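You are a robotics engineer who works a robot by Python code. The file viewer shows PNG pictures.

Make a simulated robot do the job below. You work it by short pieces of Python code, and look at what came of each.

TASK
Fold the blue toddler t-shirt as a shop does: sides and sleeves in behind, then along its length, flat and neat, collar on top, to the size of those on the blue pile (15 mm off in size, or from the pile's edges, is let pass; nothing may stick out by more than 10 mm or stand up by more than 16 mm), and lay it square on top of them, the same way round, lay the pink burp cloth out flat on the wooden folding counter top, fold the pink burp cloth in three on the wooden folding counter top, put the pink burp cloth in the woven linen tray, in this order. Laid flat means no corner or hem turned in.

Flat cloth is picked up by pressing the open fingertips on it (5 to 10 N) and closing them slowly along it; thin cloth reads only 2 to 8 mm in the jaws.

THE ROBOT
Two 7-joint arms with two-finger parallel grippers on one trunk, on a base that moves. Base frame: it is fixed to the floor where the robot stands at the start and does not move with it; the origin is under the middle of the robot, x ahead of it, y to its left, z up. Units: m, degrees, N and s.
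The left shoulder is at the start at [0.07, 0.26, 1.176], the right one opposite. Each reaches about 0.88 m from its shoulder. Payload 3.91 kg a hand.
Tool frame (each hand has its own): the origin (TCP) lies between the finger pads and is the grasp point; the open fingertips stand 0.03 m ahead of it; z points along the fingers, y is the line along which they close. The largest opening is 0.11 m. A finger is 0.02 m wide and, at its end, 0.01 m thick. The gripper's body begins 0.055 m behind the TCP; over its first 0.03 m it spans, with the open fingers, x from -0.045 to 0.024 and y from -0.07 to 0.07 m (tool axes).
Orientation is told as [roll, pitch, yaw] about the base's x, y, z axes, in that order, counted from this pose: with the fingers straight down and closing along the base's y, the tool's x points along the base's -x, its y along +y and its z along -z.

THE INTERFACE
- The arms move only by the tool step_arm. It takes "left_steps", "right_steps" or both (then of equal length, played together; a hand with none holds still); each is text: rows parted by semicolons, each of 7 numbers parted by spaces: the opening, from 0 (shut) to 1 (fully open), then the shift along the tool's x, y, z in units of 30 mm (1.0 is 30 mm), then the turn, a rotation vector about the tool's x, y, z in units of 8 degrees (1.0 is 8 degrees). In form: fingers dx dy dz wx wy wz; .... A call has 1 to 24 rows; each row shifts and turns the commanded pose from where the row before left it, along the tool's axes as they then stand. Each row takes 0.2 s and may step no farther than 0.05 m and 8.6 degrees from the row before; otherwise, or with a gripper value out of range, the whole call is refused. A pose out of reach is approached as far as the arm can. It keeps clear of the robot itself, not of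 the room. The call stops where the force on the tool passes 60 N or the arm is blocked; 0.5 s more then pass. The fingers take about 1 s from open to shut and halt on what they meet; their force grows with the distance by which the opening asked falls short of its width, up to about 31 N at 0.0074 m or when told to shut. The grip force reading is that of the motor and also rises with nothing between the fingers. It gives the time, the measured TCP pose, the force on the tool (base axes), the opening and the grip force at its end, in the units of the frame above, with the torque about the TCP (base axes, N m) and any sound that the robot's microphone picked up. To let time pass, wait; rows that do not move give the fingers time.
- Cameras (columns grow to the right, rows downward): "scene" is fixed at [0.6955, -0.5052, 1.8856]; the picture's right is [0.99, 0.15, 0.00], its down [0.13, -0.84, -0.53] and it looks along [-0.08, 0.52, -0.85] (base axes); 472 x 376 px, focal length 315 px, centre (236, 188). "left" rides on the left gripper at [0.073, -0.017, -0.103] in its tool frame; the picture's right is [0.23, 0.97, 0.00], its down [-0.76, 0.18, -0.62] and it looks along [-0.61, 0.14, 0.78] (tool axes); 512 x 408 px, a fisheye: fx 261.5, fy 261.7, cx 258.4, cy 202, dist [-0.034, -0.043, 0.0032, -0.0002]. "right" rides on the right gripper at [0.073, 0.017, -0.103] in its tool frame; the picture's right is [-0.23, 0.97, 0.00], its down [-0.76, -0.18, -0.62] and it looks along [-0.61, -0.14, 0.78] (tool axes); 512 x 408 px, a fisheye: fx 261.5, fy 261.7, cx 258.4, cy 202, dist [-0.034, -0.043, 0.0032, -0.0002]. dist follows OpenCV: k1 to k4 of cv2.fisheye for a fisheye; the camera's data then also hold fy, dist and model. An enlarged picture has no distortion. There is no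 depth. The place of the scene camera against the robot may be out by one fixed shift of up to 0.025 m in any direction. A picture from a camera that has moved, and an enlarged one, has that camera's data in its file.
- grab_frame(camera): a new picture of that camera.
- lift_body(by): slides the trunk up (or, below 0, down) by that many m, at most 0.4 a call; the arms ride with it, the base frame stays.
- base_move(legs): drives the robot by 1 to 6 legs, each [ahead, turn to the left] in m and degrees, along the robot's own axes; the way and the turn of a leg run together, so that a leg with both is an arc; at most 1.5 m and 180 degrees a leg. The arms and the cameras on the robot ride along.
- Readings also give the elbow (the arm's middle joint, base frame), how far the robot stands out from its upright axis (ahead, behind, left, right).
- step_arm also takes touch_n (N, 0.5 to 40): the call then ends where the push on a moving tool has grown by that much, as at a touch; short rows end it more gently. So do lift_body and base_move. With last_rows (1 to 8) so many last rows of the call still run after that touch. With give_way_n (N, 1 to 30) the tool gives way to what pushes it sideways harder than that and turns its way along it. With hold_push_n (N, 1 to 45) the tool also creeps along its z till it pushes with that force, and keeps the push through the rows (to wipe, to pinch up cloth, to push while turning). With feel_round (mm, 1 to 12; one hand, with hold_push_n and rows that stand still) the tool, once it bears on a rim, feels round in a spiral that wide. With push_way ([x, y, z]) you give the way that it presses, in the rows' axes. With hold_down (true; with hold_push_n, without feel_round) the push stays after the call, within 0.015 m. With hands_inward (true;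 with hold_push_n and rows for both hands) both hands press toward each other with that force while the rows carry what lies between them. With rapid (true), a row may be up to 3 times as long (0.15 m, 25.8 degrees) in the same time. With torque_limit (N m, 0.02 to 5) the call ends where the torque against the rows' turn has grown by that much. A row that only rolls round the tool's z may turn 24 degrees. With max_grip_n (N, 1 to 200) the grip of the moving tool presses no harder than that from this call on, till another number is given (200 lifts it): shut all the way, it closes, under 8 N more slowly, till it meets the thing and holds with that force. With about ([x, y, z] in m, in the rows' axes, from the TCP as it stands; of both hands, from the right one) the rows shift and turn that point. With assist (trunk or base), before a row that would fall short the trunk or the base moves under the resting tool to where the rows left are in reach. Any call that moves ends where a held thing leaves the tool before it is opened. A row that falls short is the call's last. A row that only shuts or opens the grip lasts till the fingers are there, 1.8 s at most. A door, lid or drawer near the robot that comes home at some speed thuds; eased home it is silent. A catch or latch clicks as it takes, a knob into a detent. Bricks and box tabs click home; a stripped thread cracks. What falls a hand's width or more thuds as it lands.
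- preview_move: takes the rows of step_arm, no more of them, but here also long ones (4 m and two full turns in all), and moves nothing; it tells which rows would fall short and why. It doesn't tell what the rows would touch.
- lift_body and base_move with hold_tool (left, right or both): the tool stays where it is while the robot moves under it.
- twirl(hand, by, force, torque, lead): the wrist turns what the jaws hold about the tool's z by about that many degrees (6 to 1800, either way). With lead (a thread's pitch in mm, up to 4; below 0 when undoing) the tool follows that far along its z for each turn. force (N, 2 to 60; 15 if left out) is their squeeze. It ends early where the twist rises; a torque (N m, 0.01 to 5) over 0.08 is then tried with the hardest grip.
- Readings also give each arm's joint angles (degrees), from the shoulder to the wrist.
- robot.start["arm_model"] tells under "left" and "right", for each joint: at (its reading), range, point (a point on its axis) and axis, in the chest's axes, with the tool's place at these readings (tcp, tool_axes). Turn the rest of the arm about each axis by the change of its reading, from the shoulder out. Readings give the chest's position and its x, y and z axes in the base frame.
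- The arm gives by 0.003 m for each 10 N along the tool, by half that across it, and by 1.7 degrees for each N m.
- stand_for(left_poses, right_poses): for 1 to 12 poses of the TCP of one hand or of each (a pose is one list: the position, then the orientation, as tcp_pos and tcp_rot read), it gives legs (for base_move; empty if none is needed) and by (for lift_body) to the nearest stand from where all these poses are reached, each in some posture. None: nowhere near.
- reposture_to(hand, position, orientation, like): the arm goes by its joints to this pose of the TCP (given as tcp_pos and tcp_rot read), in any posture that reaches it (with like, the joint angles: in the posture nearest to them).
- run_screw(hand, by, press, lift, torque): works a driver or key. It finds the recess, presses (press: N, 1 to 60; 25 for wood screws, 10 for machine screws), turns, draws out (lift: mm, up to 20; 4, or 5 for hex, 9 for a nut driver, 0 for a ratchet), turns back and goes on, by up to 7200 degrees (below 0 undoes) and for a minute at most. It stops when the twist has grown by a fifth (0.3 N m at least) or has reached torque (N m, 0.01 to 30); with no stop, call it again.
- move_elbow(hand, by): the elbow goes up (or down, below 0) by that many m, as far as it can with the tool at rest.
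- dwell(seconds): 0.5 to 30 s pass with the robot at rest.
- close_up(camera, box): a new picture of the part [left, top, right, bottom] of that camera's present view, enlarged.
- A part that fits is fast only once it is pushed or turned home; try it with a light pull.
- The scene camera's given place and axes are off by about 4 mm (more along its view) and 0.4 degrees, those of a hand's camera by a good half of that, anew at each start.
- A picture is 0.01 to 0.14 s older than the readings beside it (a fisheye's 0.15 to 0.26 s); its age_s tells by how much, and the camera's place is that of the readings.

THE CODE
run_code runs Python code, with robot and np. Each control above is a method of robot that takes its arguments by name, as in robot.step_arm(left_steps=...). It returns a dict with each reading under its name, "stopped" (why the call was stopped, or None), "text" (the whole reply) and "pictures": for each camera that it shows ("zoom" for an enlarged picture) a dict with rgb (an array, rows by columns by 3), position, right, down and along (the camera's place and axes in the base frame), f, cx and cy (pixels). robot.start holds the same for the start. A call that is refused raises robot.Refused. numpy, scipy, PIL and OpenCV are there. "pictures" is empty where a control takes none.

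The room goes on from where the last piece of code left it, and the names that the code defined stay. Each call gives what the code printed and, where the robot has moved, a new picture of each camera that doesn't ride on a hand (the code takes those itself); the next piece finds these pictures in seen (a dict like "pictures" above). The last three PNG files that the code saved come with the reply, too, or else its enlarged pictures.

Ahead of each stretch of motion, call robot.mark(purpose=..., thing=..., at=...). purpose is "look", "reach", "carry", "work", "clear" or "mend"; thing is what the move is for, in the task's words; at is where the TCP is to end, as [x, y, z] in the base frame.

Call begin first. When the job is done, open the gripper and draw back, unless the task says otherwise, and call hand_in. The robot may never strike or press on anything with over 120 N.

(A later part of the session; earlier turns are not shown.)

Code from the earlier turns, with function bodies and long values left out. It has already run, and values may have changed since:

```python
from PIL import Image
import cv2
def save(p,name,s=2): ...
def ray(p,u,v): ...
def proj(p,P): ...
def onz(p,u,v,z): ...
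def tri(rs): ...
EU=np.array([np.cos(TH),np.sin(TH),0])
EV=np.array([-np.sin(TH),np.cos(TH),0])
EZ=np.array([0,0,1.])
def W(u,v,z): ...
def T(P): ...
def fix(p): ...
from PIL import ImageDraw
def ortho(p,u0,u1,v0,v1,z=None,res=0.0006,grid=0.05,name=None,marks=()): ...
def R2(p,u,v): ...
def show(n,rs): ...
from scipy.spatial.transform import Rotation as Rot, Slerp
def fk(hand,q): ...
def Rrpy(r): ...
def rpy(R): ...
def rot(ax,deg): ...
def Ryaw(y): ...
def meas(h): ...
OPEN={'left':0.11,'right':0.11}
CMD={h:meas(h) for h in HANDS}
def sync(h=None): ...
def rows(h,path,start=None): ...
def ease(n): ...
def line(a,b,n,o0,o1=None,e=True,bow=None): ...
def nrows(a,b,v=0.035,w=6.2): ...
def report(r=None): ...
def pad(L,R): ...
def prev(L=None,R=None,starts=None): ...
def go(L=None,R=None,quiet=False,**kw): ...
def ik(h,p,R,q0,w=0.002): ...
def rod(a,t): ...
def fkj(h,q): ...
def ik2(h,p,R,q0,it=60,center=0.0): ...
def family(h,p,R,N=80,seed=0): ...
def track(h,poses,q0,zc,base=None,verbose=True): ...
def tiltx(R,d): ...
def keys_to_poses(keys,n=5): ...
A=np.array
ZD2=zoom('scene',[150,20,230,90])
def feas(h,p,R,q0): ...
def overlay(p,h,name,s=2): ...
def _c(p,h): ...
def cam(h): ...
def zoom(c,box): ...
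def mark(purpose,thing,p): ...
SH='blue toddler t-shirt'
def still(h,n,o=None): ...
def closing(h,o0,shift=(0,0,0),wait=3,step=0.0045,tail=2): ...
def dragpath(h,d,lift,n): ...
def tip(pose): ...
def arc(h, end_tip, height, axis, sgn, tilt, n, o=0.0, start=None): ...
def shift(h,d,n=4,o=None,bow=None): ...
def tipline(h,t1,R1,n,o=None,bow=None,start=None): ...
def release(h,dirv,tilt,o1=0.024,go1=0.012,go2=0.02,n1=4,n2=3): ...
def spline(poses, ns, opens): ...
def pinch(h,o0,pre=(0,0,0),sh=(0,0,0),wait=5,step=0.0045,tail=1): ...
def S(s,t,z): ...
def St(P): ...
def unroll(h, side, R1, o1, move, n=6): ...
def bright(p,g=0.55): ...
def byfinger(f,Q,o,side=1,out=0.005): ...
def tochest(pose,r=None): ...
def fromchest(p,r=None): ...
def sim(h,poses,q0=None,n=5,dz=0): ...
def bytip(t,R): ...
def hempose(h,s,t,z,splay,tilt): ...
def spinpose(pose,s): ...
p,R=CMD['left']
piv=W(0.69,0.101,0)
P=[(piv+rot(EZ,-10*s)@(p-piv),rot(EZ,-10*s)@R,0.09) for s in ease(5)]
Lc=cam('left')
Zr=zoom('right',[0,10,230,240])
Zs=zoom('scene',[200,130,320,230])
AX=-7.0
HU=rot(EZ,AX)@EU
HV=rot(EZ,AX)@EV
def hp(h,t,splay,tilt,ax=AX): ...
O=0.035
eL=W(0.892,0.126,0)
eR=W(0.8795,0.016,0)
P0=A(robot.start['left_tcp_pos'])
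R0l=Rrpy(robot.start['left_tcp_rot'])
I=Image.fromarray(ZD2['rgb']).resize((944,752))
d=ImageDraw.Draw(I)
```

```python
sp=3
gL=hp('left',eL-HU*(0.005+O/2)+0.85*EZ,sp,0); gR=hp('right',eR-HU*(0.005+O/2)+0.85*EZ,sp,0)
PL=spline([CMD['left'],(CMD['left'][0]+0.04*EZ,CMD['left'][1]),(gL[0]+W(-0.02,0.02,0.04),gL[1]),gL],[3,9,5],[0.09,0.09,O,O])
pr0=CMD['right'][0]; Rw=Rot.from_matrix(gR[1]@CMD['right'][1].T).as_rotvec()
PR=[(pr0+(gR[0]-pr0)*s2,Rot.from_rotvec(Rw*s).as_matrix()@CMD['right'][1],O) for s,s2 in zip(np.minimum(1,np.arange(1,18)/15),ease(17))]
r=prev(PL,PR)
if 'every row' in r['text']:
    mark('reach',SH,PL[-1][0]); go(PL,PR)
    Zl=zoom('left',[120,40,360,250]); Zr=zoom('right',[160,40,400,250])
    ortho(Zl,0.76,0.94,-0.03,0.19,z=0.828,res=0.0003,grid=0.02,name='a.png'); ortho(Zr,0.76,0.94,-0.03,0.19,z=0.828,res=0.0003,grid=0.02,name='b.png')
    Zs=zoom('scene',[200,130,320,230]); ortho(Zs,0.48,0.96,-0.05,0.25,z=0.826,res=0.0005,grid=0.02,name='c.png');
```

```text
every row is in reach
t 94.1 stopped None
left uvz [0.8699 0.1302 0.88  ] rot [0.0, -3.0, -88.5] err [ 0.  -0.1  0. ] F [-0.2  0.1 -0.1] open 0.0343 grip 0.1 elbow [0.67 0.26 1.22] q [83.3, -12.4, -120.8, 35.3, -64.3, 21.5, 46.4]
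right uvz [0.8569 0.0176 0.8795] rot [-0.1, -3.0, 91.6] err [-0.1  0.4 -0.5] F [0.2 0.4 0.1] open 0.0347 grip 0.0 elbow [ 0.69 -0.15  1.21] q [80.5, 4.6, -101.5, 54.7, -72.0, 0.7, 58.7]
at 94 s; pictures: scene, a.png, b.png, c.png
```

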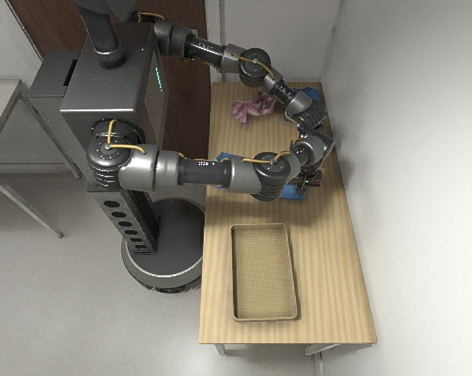

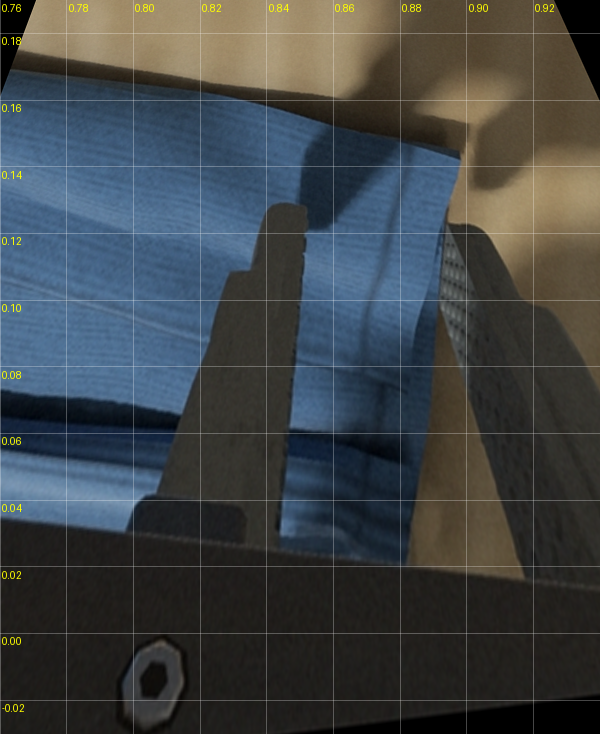

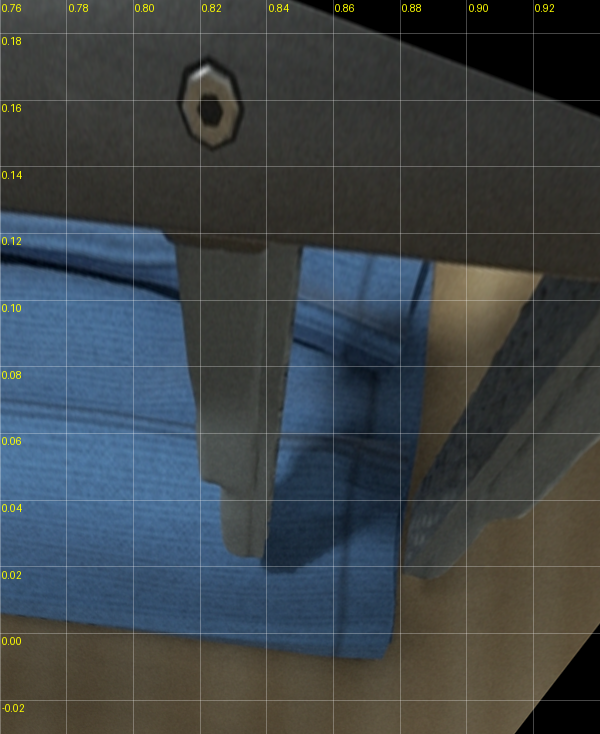

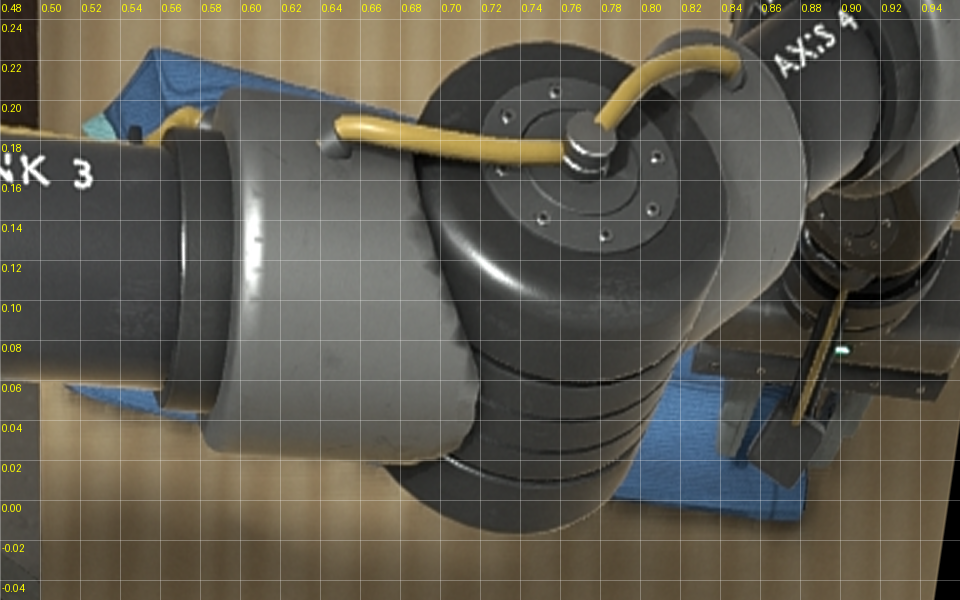

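```python
mark('work',SH,CMD['left'][0]-0.022*EZ)
go(shift('left',-0.019*EZ-0.002*HU,3),shift('right',-0.019*EZ-0.002*HU+0.001*HV,3),quiet=True)
PL=pinch('left',O,-0.001*EZ,-HU*0.010,wait=7,tail=2); PR=pinch('right',O,-0.001*EZ,-HU*0.010,wait=7,tail=2)
r=go(PL,PR,hold_push_n=8)
Zl=zoom('left',[150,75,370,265]);Zr=zoom('right',[150,75,370,265]); save(bright(Zl,.7),'a.png'); save(bright(Zr,.7),'b.png')
```

```text
t 98.8 stopped None
left uvz [0.8582 0.1314 0.8547] rot [0.1, -3.3, -88.4] err [ 0.3 -0.3 -5.3] F [ 1.7 -0.8  8.2] open 0.0048 grip 7.2 elbow [0.67 0.27 1.2 ] q [80.8, -10.9, -119.2, 37.7, -62.7, 17.5, 47.4]
right uvz [0.8458 0.0215 0.8548] rot [-0.5, -2.9, 91.7] err [ 0.6  1.9 -5.2] F [2.2 0.5 8.1] open 0.0038 grip 30.9 elbow [ 0.69 -0.15  1.19] q [77.9, 4.5, -101.7, 55.4, -70.0, -1.8, 59.2]
at 99 s; pictures: scene, a.png, b.png
```

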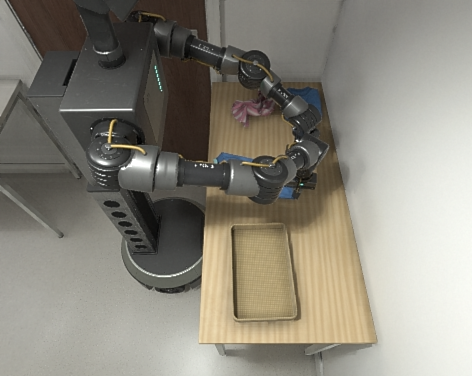

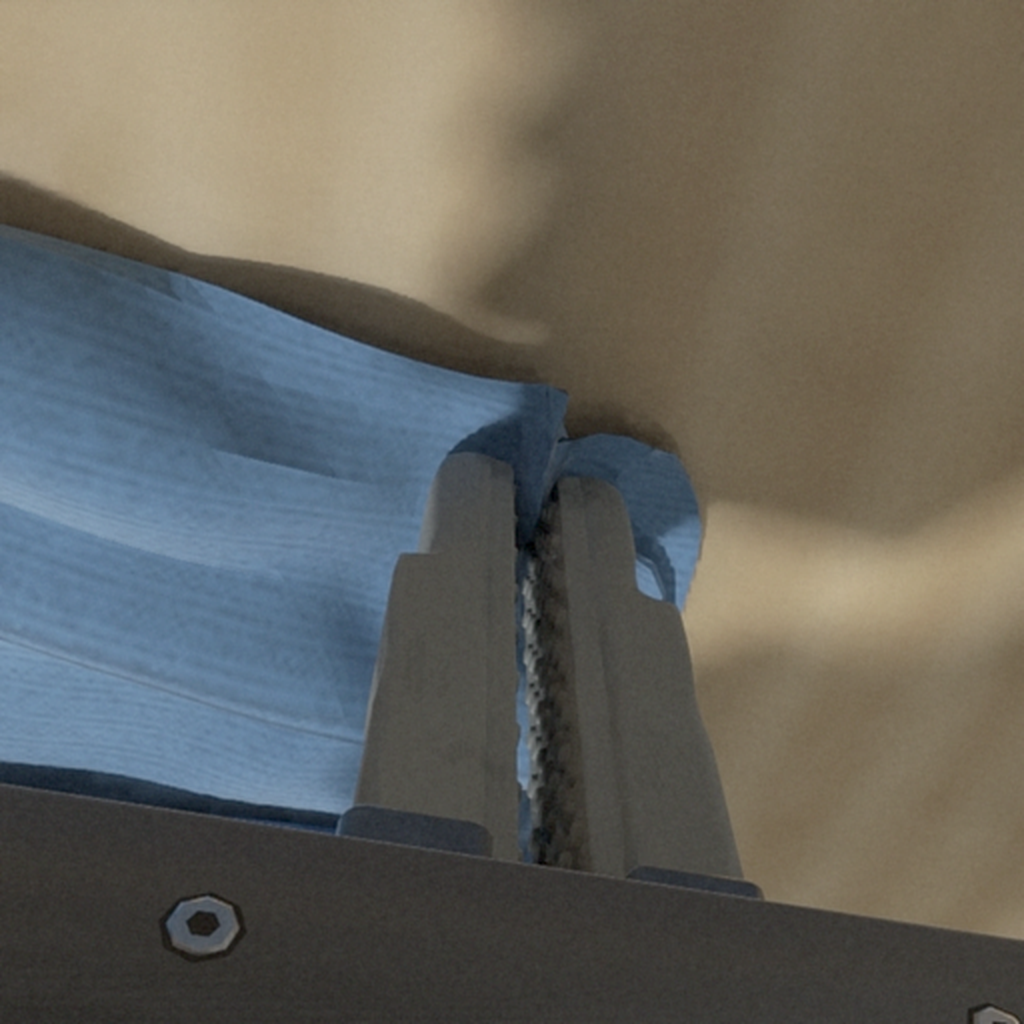

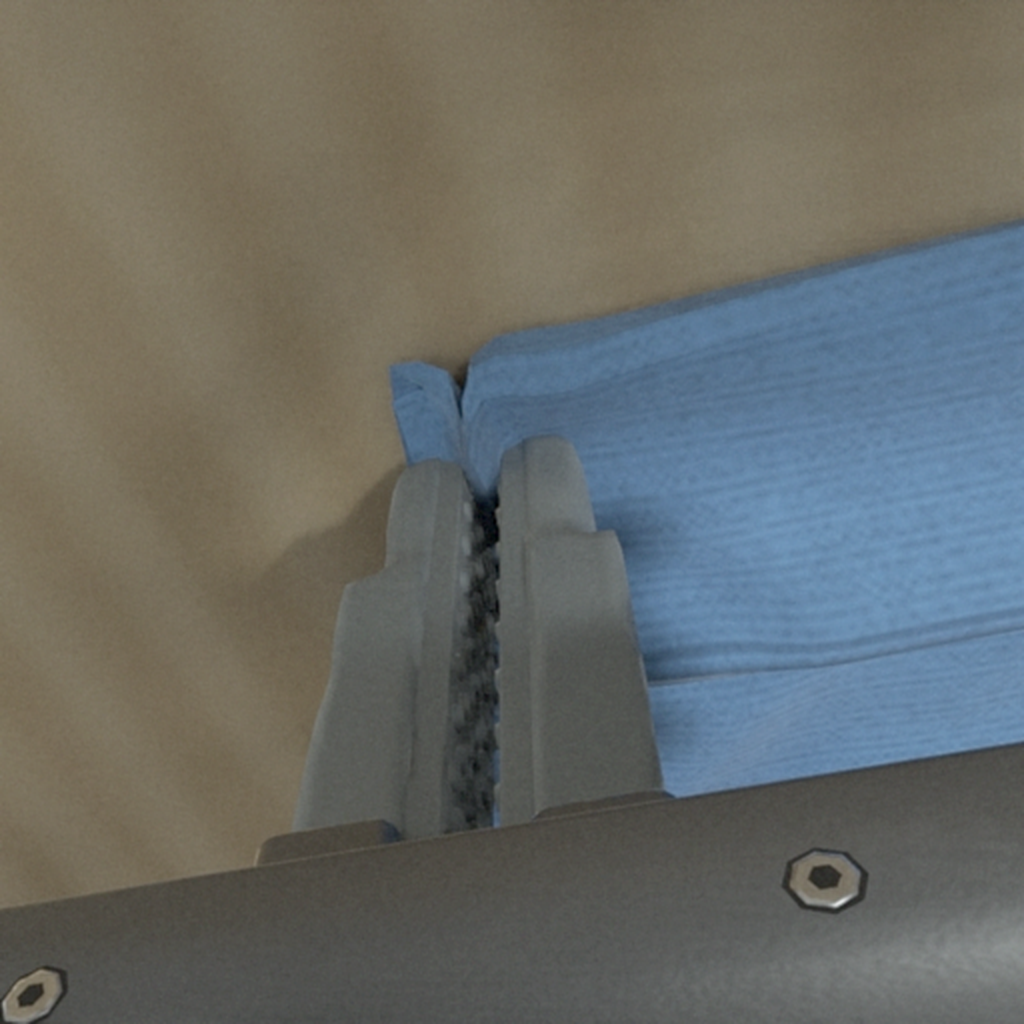

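```python
RLp,RRp=CMD['left'][1],CMD['right'][1]
sync(); CMD['left']=(CMD['left'][0]-0.002*EZ,RLp); CMD['right']=(CMD['right'][0]-0.002*EZ,RRp)
KU=rot(EZ,-12)@EU; KV=rot(EZ,-12)@EV; K0=W(0.5115,0.137,0)
def K(a,s,z): return K0+a*KU+s*KV+z*EZ
def Kt(P): return np.round([(P-K0)@KU,(P-K0)@KV,P[2]],4)
print(Kt(tip(CMD['left'])),Kt(tip(CMD['right'])))
def arc2(h,end,height,n):
    p,R=CMD[h]; t0=tip((p,R)); t1=tip(end); w=Rot.from_matrix(end[1]@R.T).as_rotvec(); out=[]
    for s in ease(n):
        ph=np.pi*s; t=t0+(t1-t0)*(1-np.cos(ph))/2+EZ*height*np.sin(ph); Q=Rot.from_rotvec(w*s).as_matrix()@R
        out.append((t-0.03*Q[:,2],Q,0.0))
    return out
PL=arc2('left',hp('left',K(0.085,0.059,0.847),4,26,-12.5),0.125,24); PR=arc2('right',hp('right',K(0.085,-0.048,0.847),4,26,-12.5),0.125,24)
r=prev(PL,PR)
mark('work',SH,PL[-1][0]); go(PL[:4],PR[:4])
Zl=zoom('left',[130,55,390,265]);Zr=zoom('right',[130,55,390,265]); save(bright(Zl,.7),'a.png'); save(bright(Zr,.7),'b.png')
```

```text
[0.3404 0.0651 0.8227] [ 0.3509 -0.0419  0.8228]
left hand would fall short: row 20, 21 (row 20: the arm would meet the other arm; short by 0.011 m and 1.0 degrees; another posture of the arm reaches the last pose; with assist the robot looks for a place from which the rows are in reach)
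right hand would fall short: row 20, 21 (row 20: the arm would meet the other arm; short by 0.008 m and 1.0 degrees; the last pose is in reach with the trunk moved by 0.05 m; with assist the robot looks for a place from which the rows are in reach)
t 100.1 stopped None
left uvz [0.849  0.1334 0.8934] rot [2.9, -3.4, -89.3] err [-0.8  0.4 -1. ] F [-0.1 -0.1  0.1] open 0.0042 grip 4.8 elbow [0.69 0.31 1.24] q [85.4, -3.8, -112.0, 55.4, -64.9, 8.0, 53.6]
right uvz [0.8357 0.0222 0.8929] rot [-2.8, -3.2, 91.3] err [-1.4 -1.  -1.6] F [-0.2  0.   0.4] open 0.0036 grip 31.1 elbow [ 0.69 -0.18  1.21] q [80.6, 8.5, -98.2, 67.5, -73.6, -6.3, 66.8]
at 100 s; pictures: scene, a.png, b.png
```

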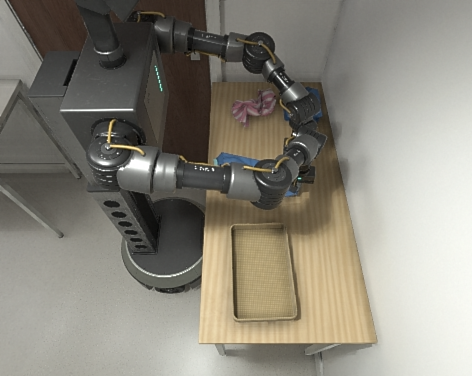

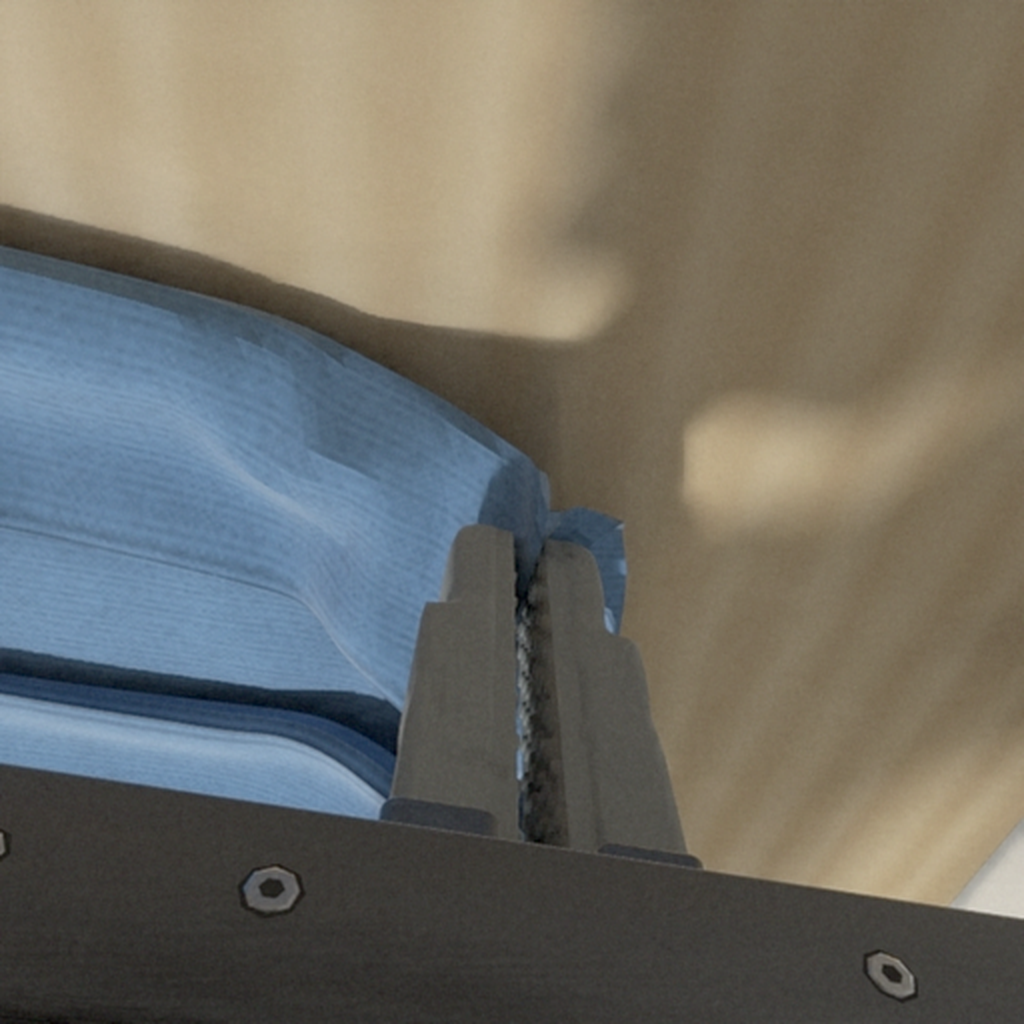

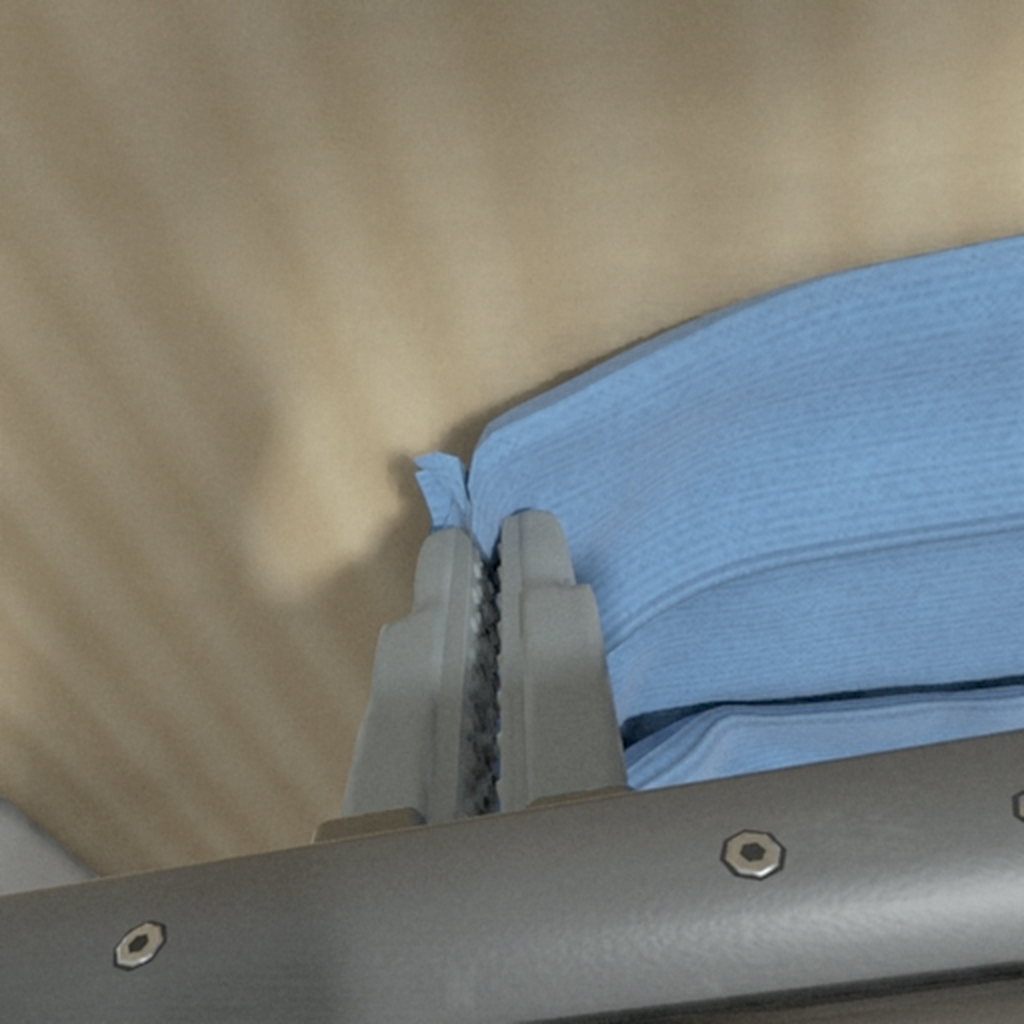

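```python
PL0,PR0=PL,PR
def rest(P0,h,end,i0):
    p,R=CMD[h]; w=Rot.from_matrix(end[1]@R.T).as_rotvec(); e=ease(24); out=[]
    for i in range(i0,24):
        s=(e[i]-e[i0-1])/(1-e[i0-1]); t=tip(P0[i][:2]); Q=Rot.from_rotvec(w*s).as_matrix()@R; out.append((t-0.03*Q[:,2],Q,0.0))
    return out
for sp,tl in ((8,26),(8,20),(12,24),(4,18)):
    PL=rest(PL0,'left',hp('left',K(0,0,0),sp,tl,-12.5),4); PR=rest(PR0,'right',hp('right',K(0,0,0),sp,tl,-12.5),4)
    print(sp,tl); r=prev(PL,PR)
```

```text
8 26
every row is in reach
8 20
every row is in reach
12 24
every row is in reach
4 18
every row is in reach
at 100 s; pictures: scene
```

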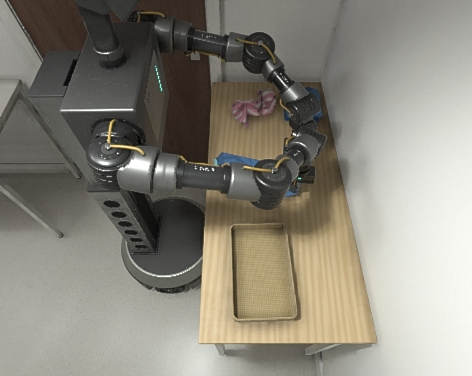

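```python
PL=rest(PL0,'left',hp('left',K(0,0,0),8,26,-12.5),4); PR=rest(PR0,'right',hp('right',K(0,0,0),8,26,-12.5),4)
go(PL[:12],PR[:12])
Lc=cam('left');Rc=cam('right'); save(bright(Lc,.7),'a.png'); save(bright(Rc,.7),'b.png')
Zs=zoom('scene',[200,130,320,230]); ortho(Zs,0.48,0.96,-0.05,0.25,z=0.826,res=0.0005,grid=0.02,name='c.png');
```

```text
t 103.7 stopped None
left uvz [0.6445 0.1732 0.9669] rot [18.6, -6.2, -94.5] err [-0.9 -0.2 -1.4] F [-0.1  0.   0.7] open 0.0041 grip 3.9 elbow [0.69 0.4  1.31] q [97.7, 9.3, -112.7, 131.7, -67.8, -27.7, 106.2]
right uvz [0.622  0.0606 0.9659] rot [-18.5, -5.9, 89.9] err [-1.7 -1.2 -2.4] F [-0.  -0.2  0.2] open 0.0036 grip 31.3 elbow [ 0.68 -0.08  1.35] q [103.7, -6.7, -118.5, 131.7, -70.3, -24.2, 146.4]
at 104 s; pictures: scene, a.png, b.png, c.png
```

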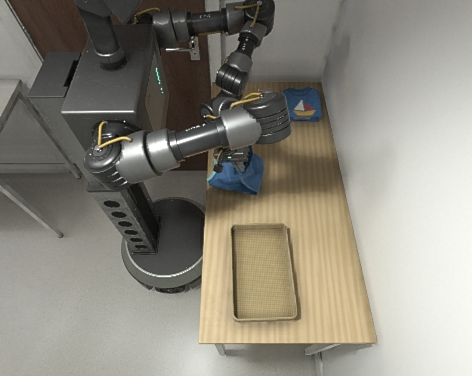

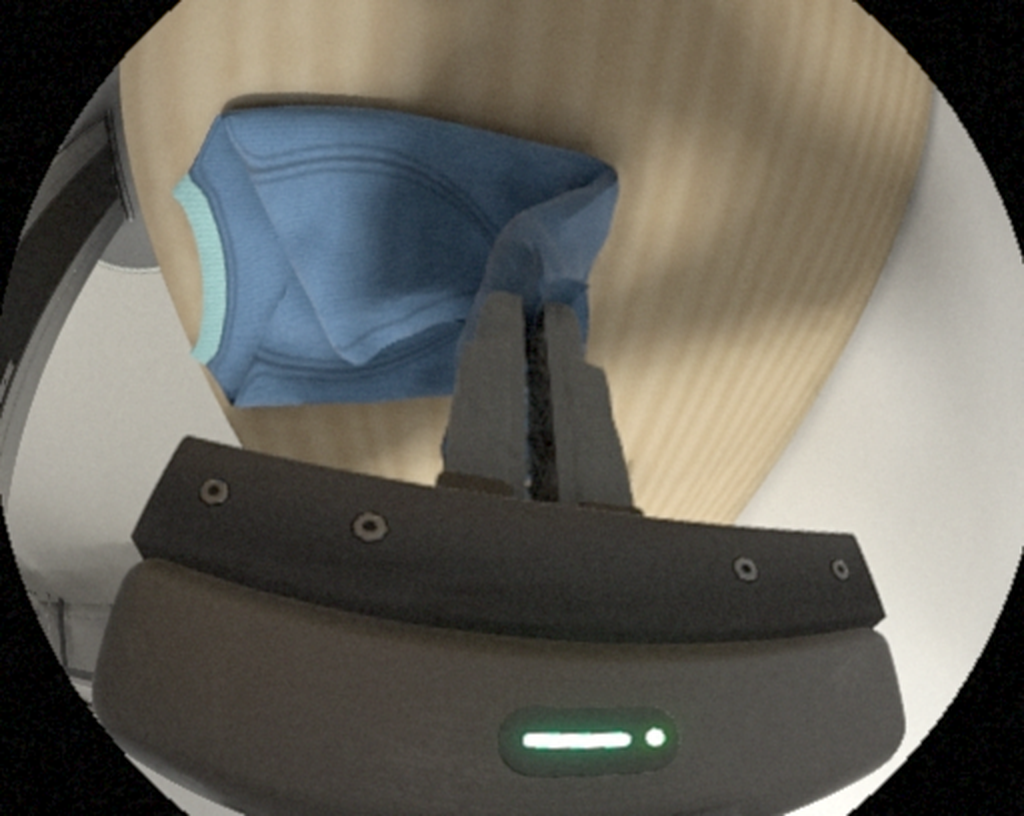

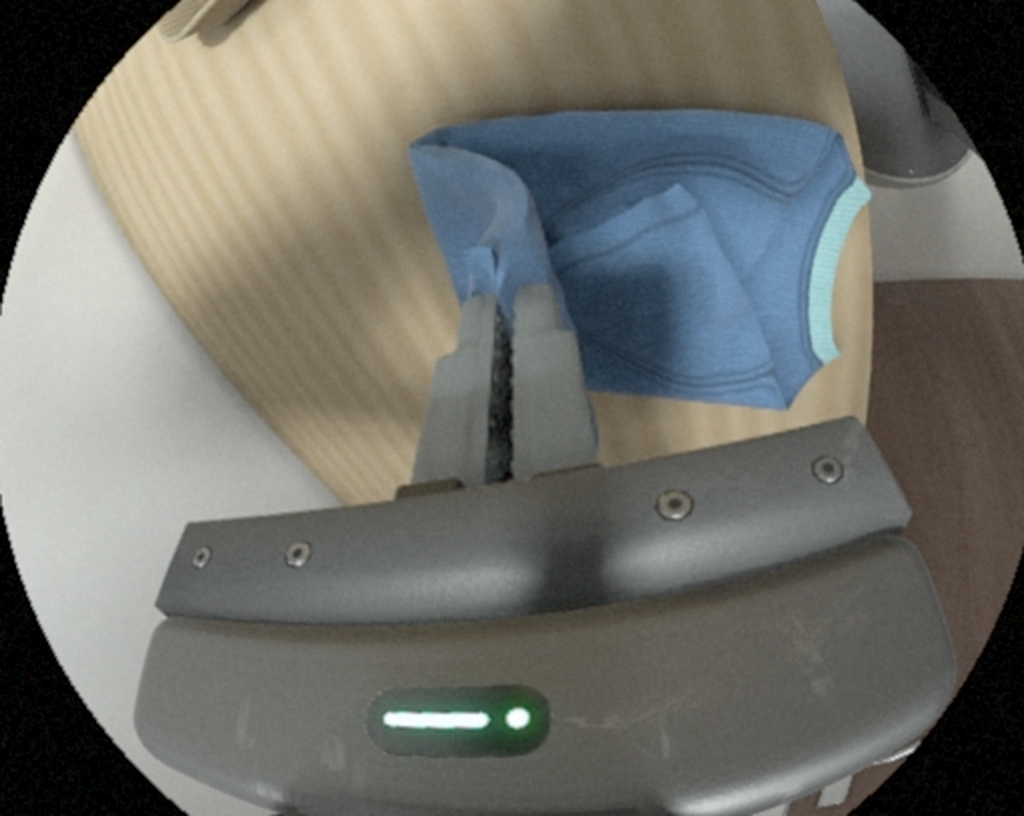

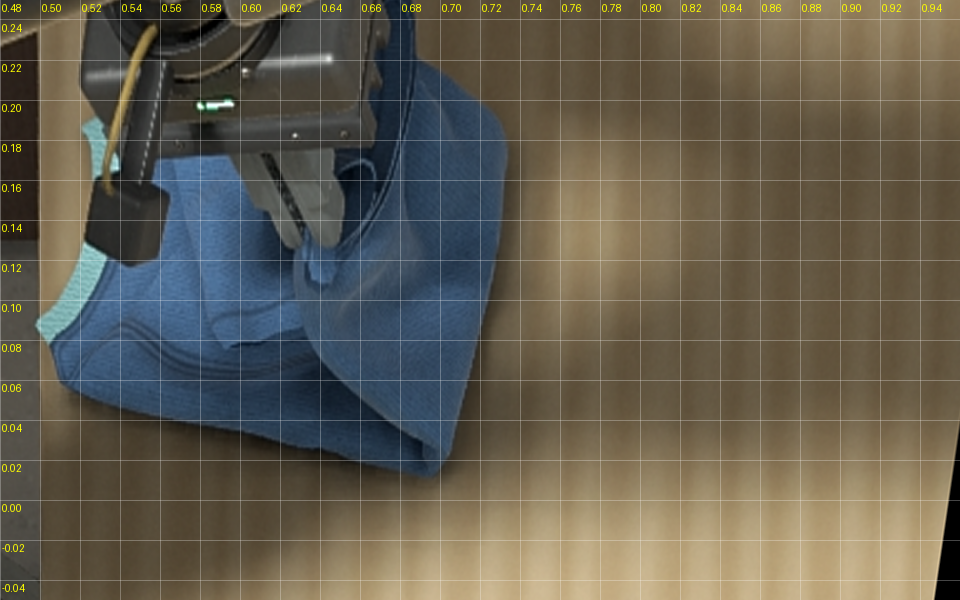

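```python
def adj(P,d): 
    n=len(P); return [(p+A(d)*(i+1)/n,R,o) for i,(p,R,o) in enumerate(P)]
QL=adj(PL[12:],0.008*KU+0.002*EZ); QR=adj(PR[12:],0.010*KU+0.002*EZ)
r=prev(QL,QR)
if 'every row' in r['text']:
    go(QL,QR)
    Lc=cam('left');Rc=cam('right'); save(bright(Lc,.7),'a.png'); save(bright(Rc,.7),'b.png')
    Zs=zoom('scene',[200,130,300,210]); ortho(Zs,0.46,0.8,-0.03,0.27,z=0.832,res=0.0004,grid=0.02,name='c.png',marks=[T(K(0.2,s,0))[:2] for s in np.arange(-0.08,0.09,0.02)]);
```

```text
every row is in reach
t 106.5 stopped None
left uvz [0.6012 0.1825 0.8743] rot [26.4, -7.1, -97.2] err [-1.8  0.2 -1.4] F [-0.1  0.   1.6] open 0.0041 grip 5.0 elbow [0.68 0.38 1.2 ] q [82.0, 5.1, -123.9, 132.0, -70.8, -55.8, 110.6]
right uvz [0.58   0.0684 0.8732] rot [-26.3, -7.2, 89.8] err [-0.8 -0.6 -2.5] F [-0.5 -0.2  0.7] open 0.0035 grip 31.3 elbow [0.65 0.02 1.24] q [88.1, -23.3, -133.5, 127.1, -81.6, -41.3, 169.3]
at 107 s; pictures: scene, a.png, b.png, c.png
```

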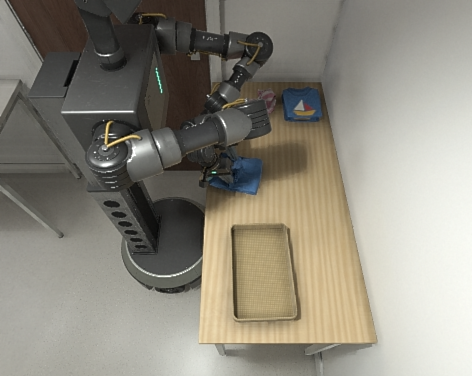

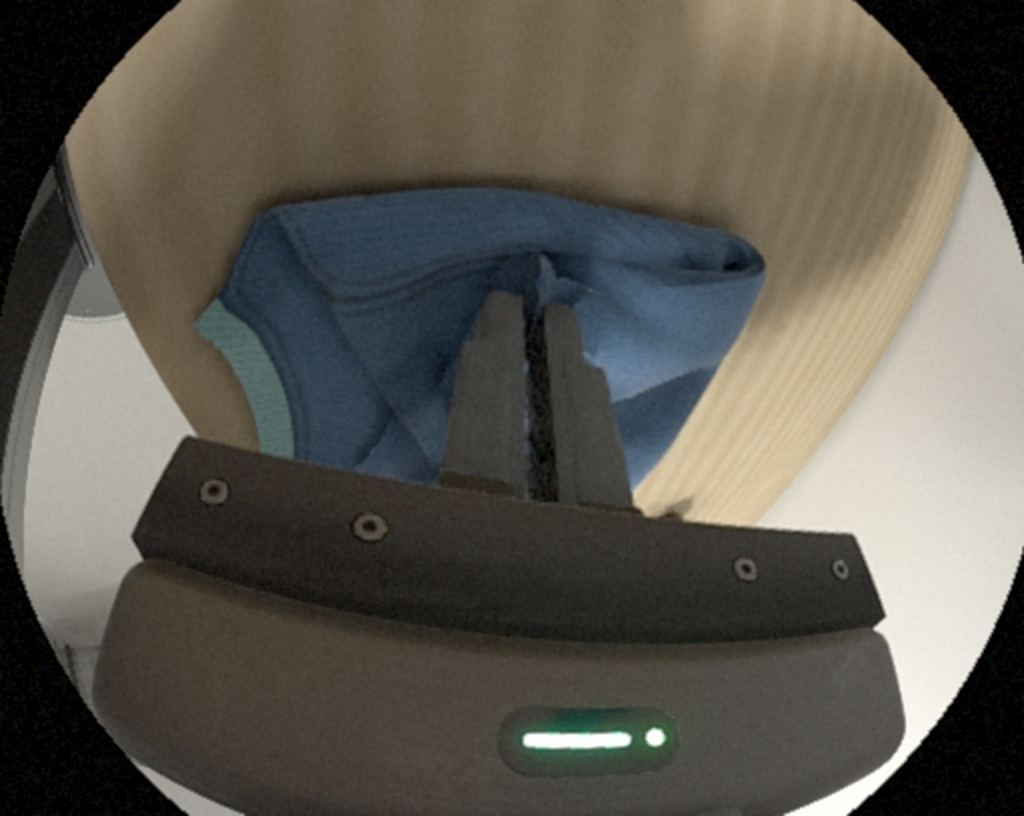

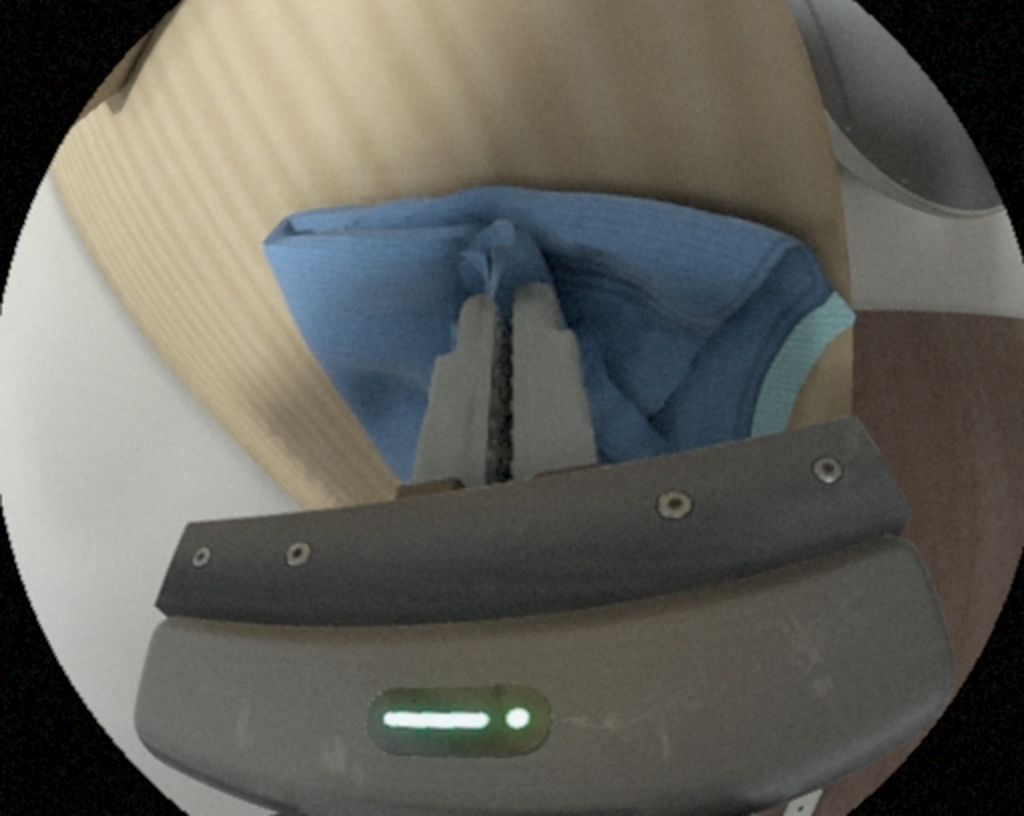

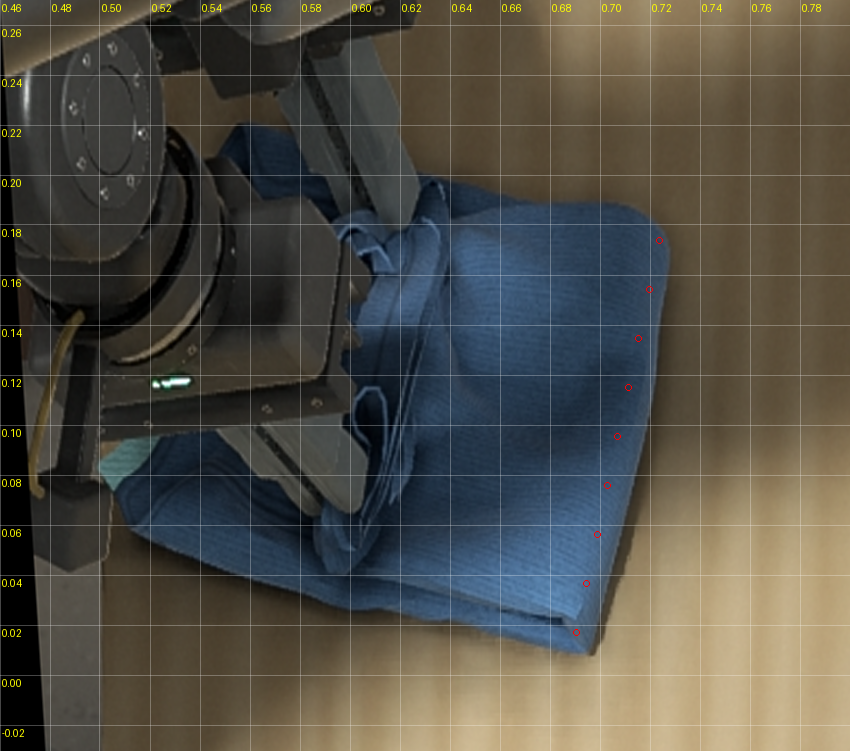

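```python
RLs=hp('left',K(0,0,0),4,-12,-12.5)[1]; RRs=hp('right',K(0,0,0),4,-12,-12.5)[1]
PL=unroll('left',1,RLs,0.034,-KU*0.010+0.001*EZ,8); PR=unroll('right',-1,RRs,0.034,-KU*0.010+0.001*EZ,8)
r=prev(PL,PR)
def fing(h,side,out=0.005):
    p,R=CMD[h]; return p+0.03*R[:,2]+side*(OPEN[h]/2+out)*R[:,1]
if 'every row' in r['text']:
    mark('clear',SH,PL[-1][0]); go(PL,PR); print(Kt(fing('left',1)),Kt(fing('right',-1)))
    Zl=zoom('left',[130,55,390,265]);Zr=zoom('right',[130,55,390,265]); save(bright(Zl,.6),'a.png'); save(bright(Zr,.6),'b.png')
    Zs=zoom('scene',[200,130,300,210]); ortho(Zs,0.46,0.8,-0.03,0.27,z=0.832,res=0.0004,grid=0.02,name='c.png');
```

```text
every row is in reach
t 109.9 stopped None
left uvz [0.5991 0.1806 0.8863] rot [-12.0, -4.1, -92.9] err [-1.4  0.1 -1.1] F [-0.  -0.3 -0.4] open 0.0351 grip 0.0 elbow [0.69 0.4  1.24] q [86.2, 9.6, -113.3, 112.8, -65.2, -0.5, 88.6]
right uvz [0.5777 0.0699 0.8854] rot [12.2, -3.9, 85.6] err [-1.6 -1.5 -2. ] F [-0.2  0.4  0.4] open 0.0344 grip 0.1 elbow [ 0.7  -0.16  1.24] q [86.9, 6.0, -115.6, 116.1, -58.0, -5.5, 119.7]
[0.0933 0.0589 0.8536] [ 0.0953 -0.0481  0.8536]
at 110 s; pictures: scene, a.png, b.png, c.png
```

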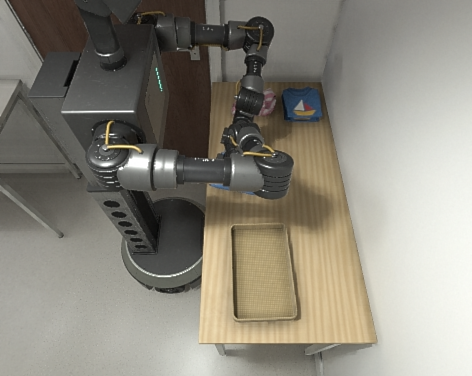

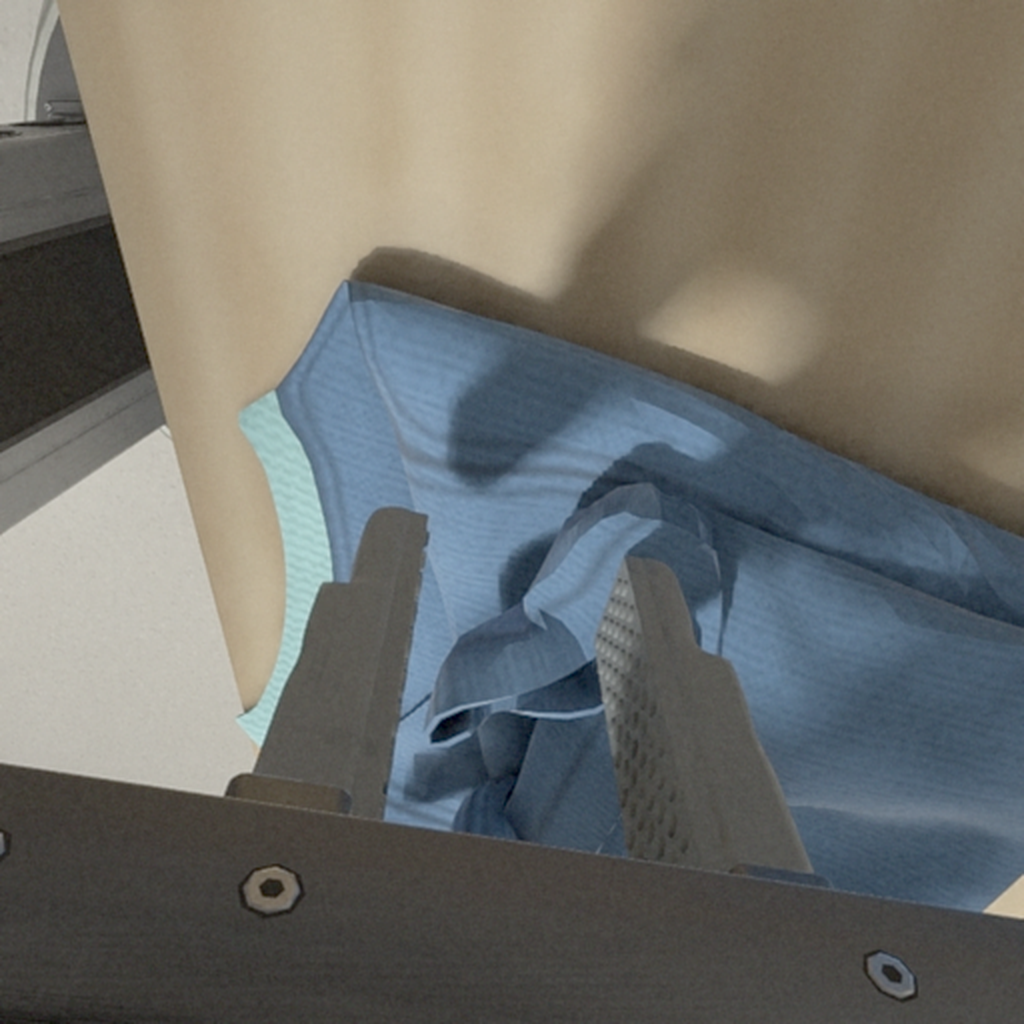

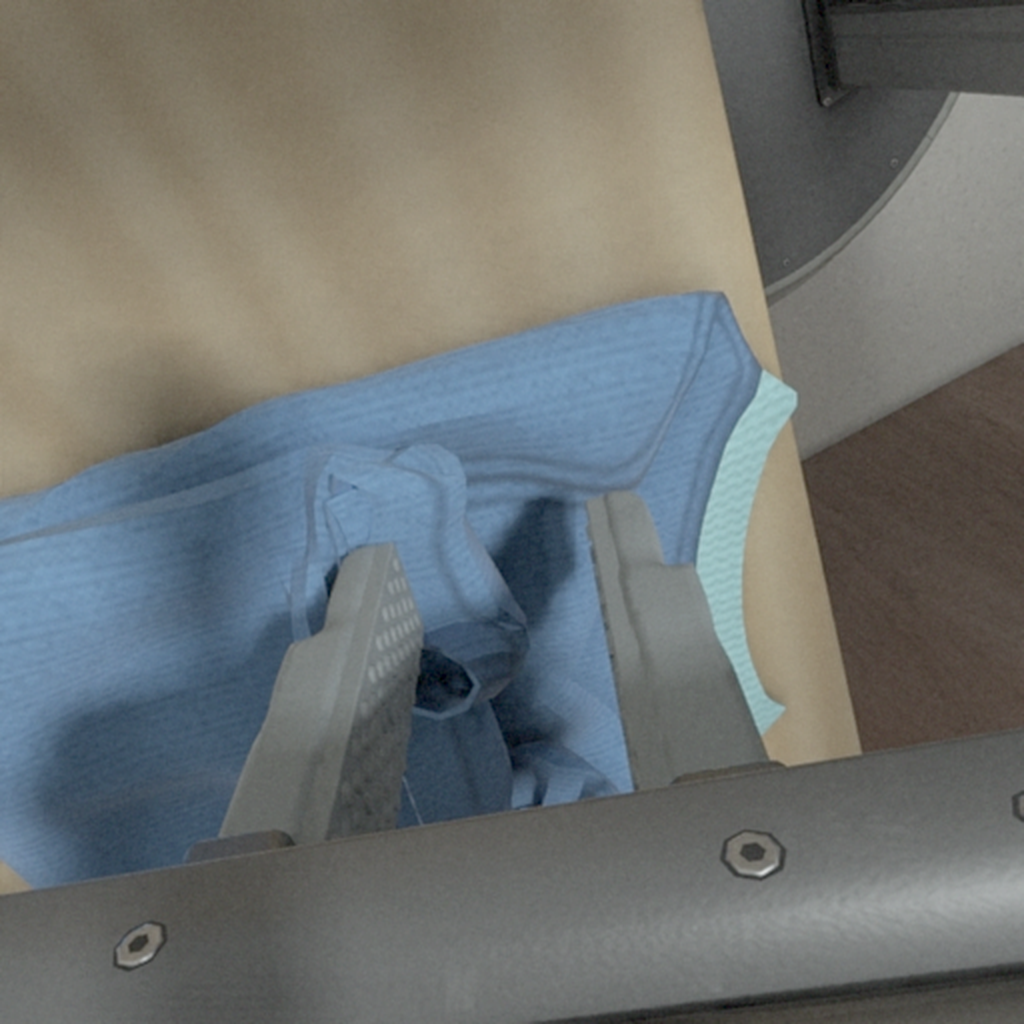

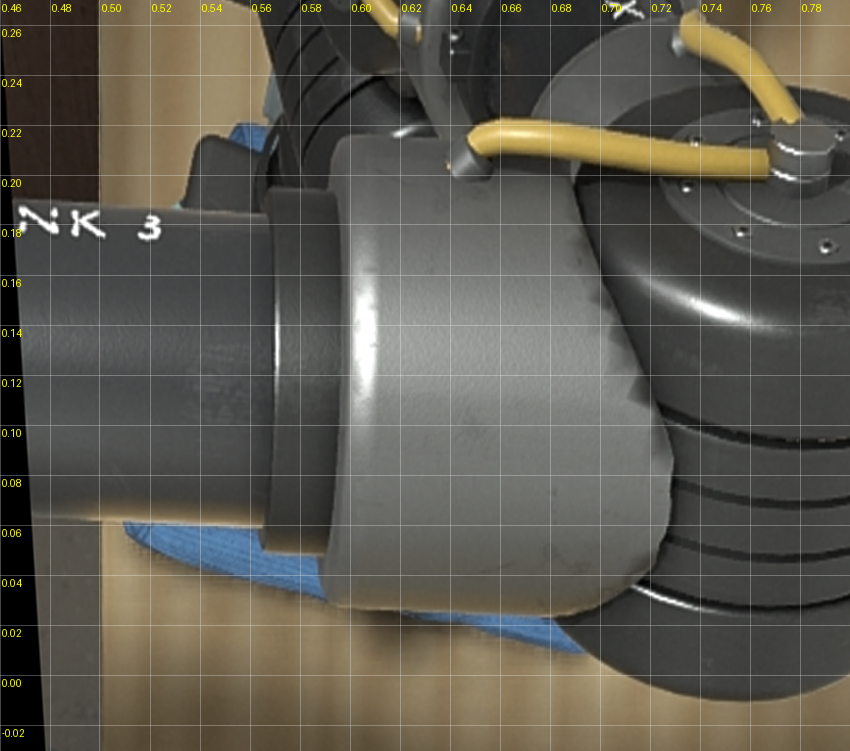

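```python
def heightmap(pa,pb,u0,u1,v0,v1,zs,res=0.0005,win=25,name='h.png'):
    best=None
    sc=[]
    for z in zs:
        a=cv2.cvtColor(ortho(pa,u0,u1,v0,v1,z=z,res=res),cv2.COLOR_RGB2GRAY).astype(np.float32)
        b=cv2.cvtColor(ortho(pb,u0,u1,v0,v1,z=z,res=res),cv2.COLOR_RGB2GRAY).astype(np.float32)
        a=np.log(a+5);b=np.log(b+5)
        a=cv2.GaussianBlur(a,(0,0),0.8)-cv2.GaussianBlur(a,(0,0),5); b=cv2.GaussianBlur(b,(0,0),0.8)-cv2.GaussianBlur(b,(0,0),5)
        f=lambda x: cv2.blur(x,(win,win))
        sc.append(f(a*b)/np.sqrt(f(a*a)*f(b*b)+1e-9))
    sc=A(sc); k=sc.argmax(0); c=sc.max(0); return A(zs)[k],c
def hprint(Z,c,u0,v1,res=0.0005,step=20,th=0.5):
    print('     '+' '.join('%5.3f'%(u0+j*res) for j in range(step//2,Z.shape[1],step)))
    for i in range(step//2,Z.shape[0],step):
        print('%5.3f'%(v1-i*res)+' '.join('%5.0f'%((Z[i,j]-0.821)*1000) if c[i,j]>th else '    .' for j in range(step//2,Z.shape[1],step)))
Za=zoom('left',[250,110,480,290]); Zb=zoom('right',[40,110,270,290])
Z,c=heightmap(Za,Zb,0.58,0.75,0.02,0.2,np.arange(0.82,0.875,0.001)); hprint(Z,c,0.58,0.2,th=0.55)
save(bright(Za,.6),'a.png'); save(bright(Zb,.6),'b.png')
```

```text
0.585 0.595 0.605 0.615 0.625 0.635 0.645 0.655 0.665 0.675 0.685 0.695 0.705 0.715 0.725 0.735 0.745
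0.195    .     .     .     .     .     .    50     .     .     .    39     .     .     .     .     .     .
0.185    .     .     .     .     .     .     .     .     .     .     .     .     .     .     .     .     .
0.175    .     .     .     .     .     .     .     .     .     .     .     .     .     .     .     .     .
0.165    2     2     .     .     .     .     .     .     .     .     .     .     .     .     .     .     .
0.155    3     3     .     .     .     .     .     .     .     .     .     .     .     .     .     .     .
0.145    .     .    46     .     .     .     .     .     .     .     .     .     .     .     .     .     .
0.135    7     .    49     .     .     .     .     .     .     .     .     .     .     .    25     .     .
0.125    .     .     .     .     .     .     .     .     .     .     .     .     .    34     .     .     .
0.115    .    50     .     .     .     .     .     .     .     .     .     .     .     .     .     .     .
0.105    .    44     .     .     .     .     .     .     .     .     .     .     .     .     .     .     .
0.095    .     .     .     .     .     .     .     .     .     .     .    39     .     .     .     6     .
0.085    .     .     .     .     .     .     .     .     .     .     .     .     .     .     .     .     .
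0.075    .     .     .     .     .     .     .     .     .     .     .     .     .     .     .     .     .
0.065    .     .     .     .     .     .     .     .     .     .     .     .     .     .     .     .     .
0.055    .     .     .     .     .     .     .     .     .     .     .     .     .     .     .     .     .
0.045    .     .     .     .     .     .     .     .     .     .     .     .     .     .     .     .     .
0.035    .     .     .     .     .     .     .     .     .     .     .     .     .     .     .     .     .
0.025    .     .     .     .     .     .     .     .     .     .     .     .     .     .     .     .     .
at 110 s; pictures: a.png, b.png
```

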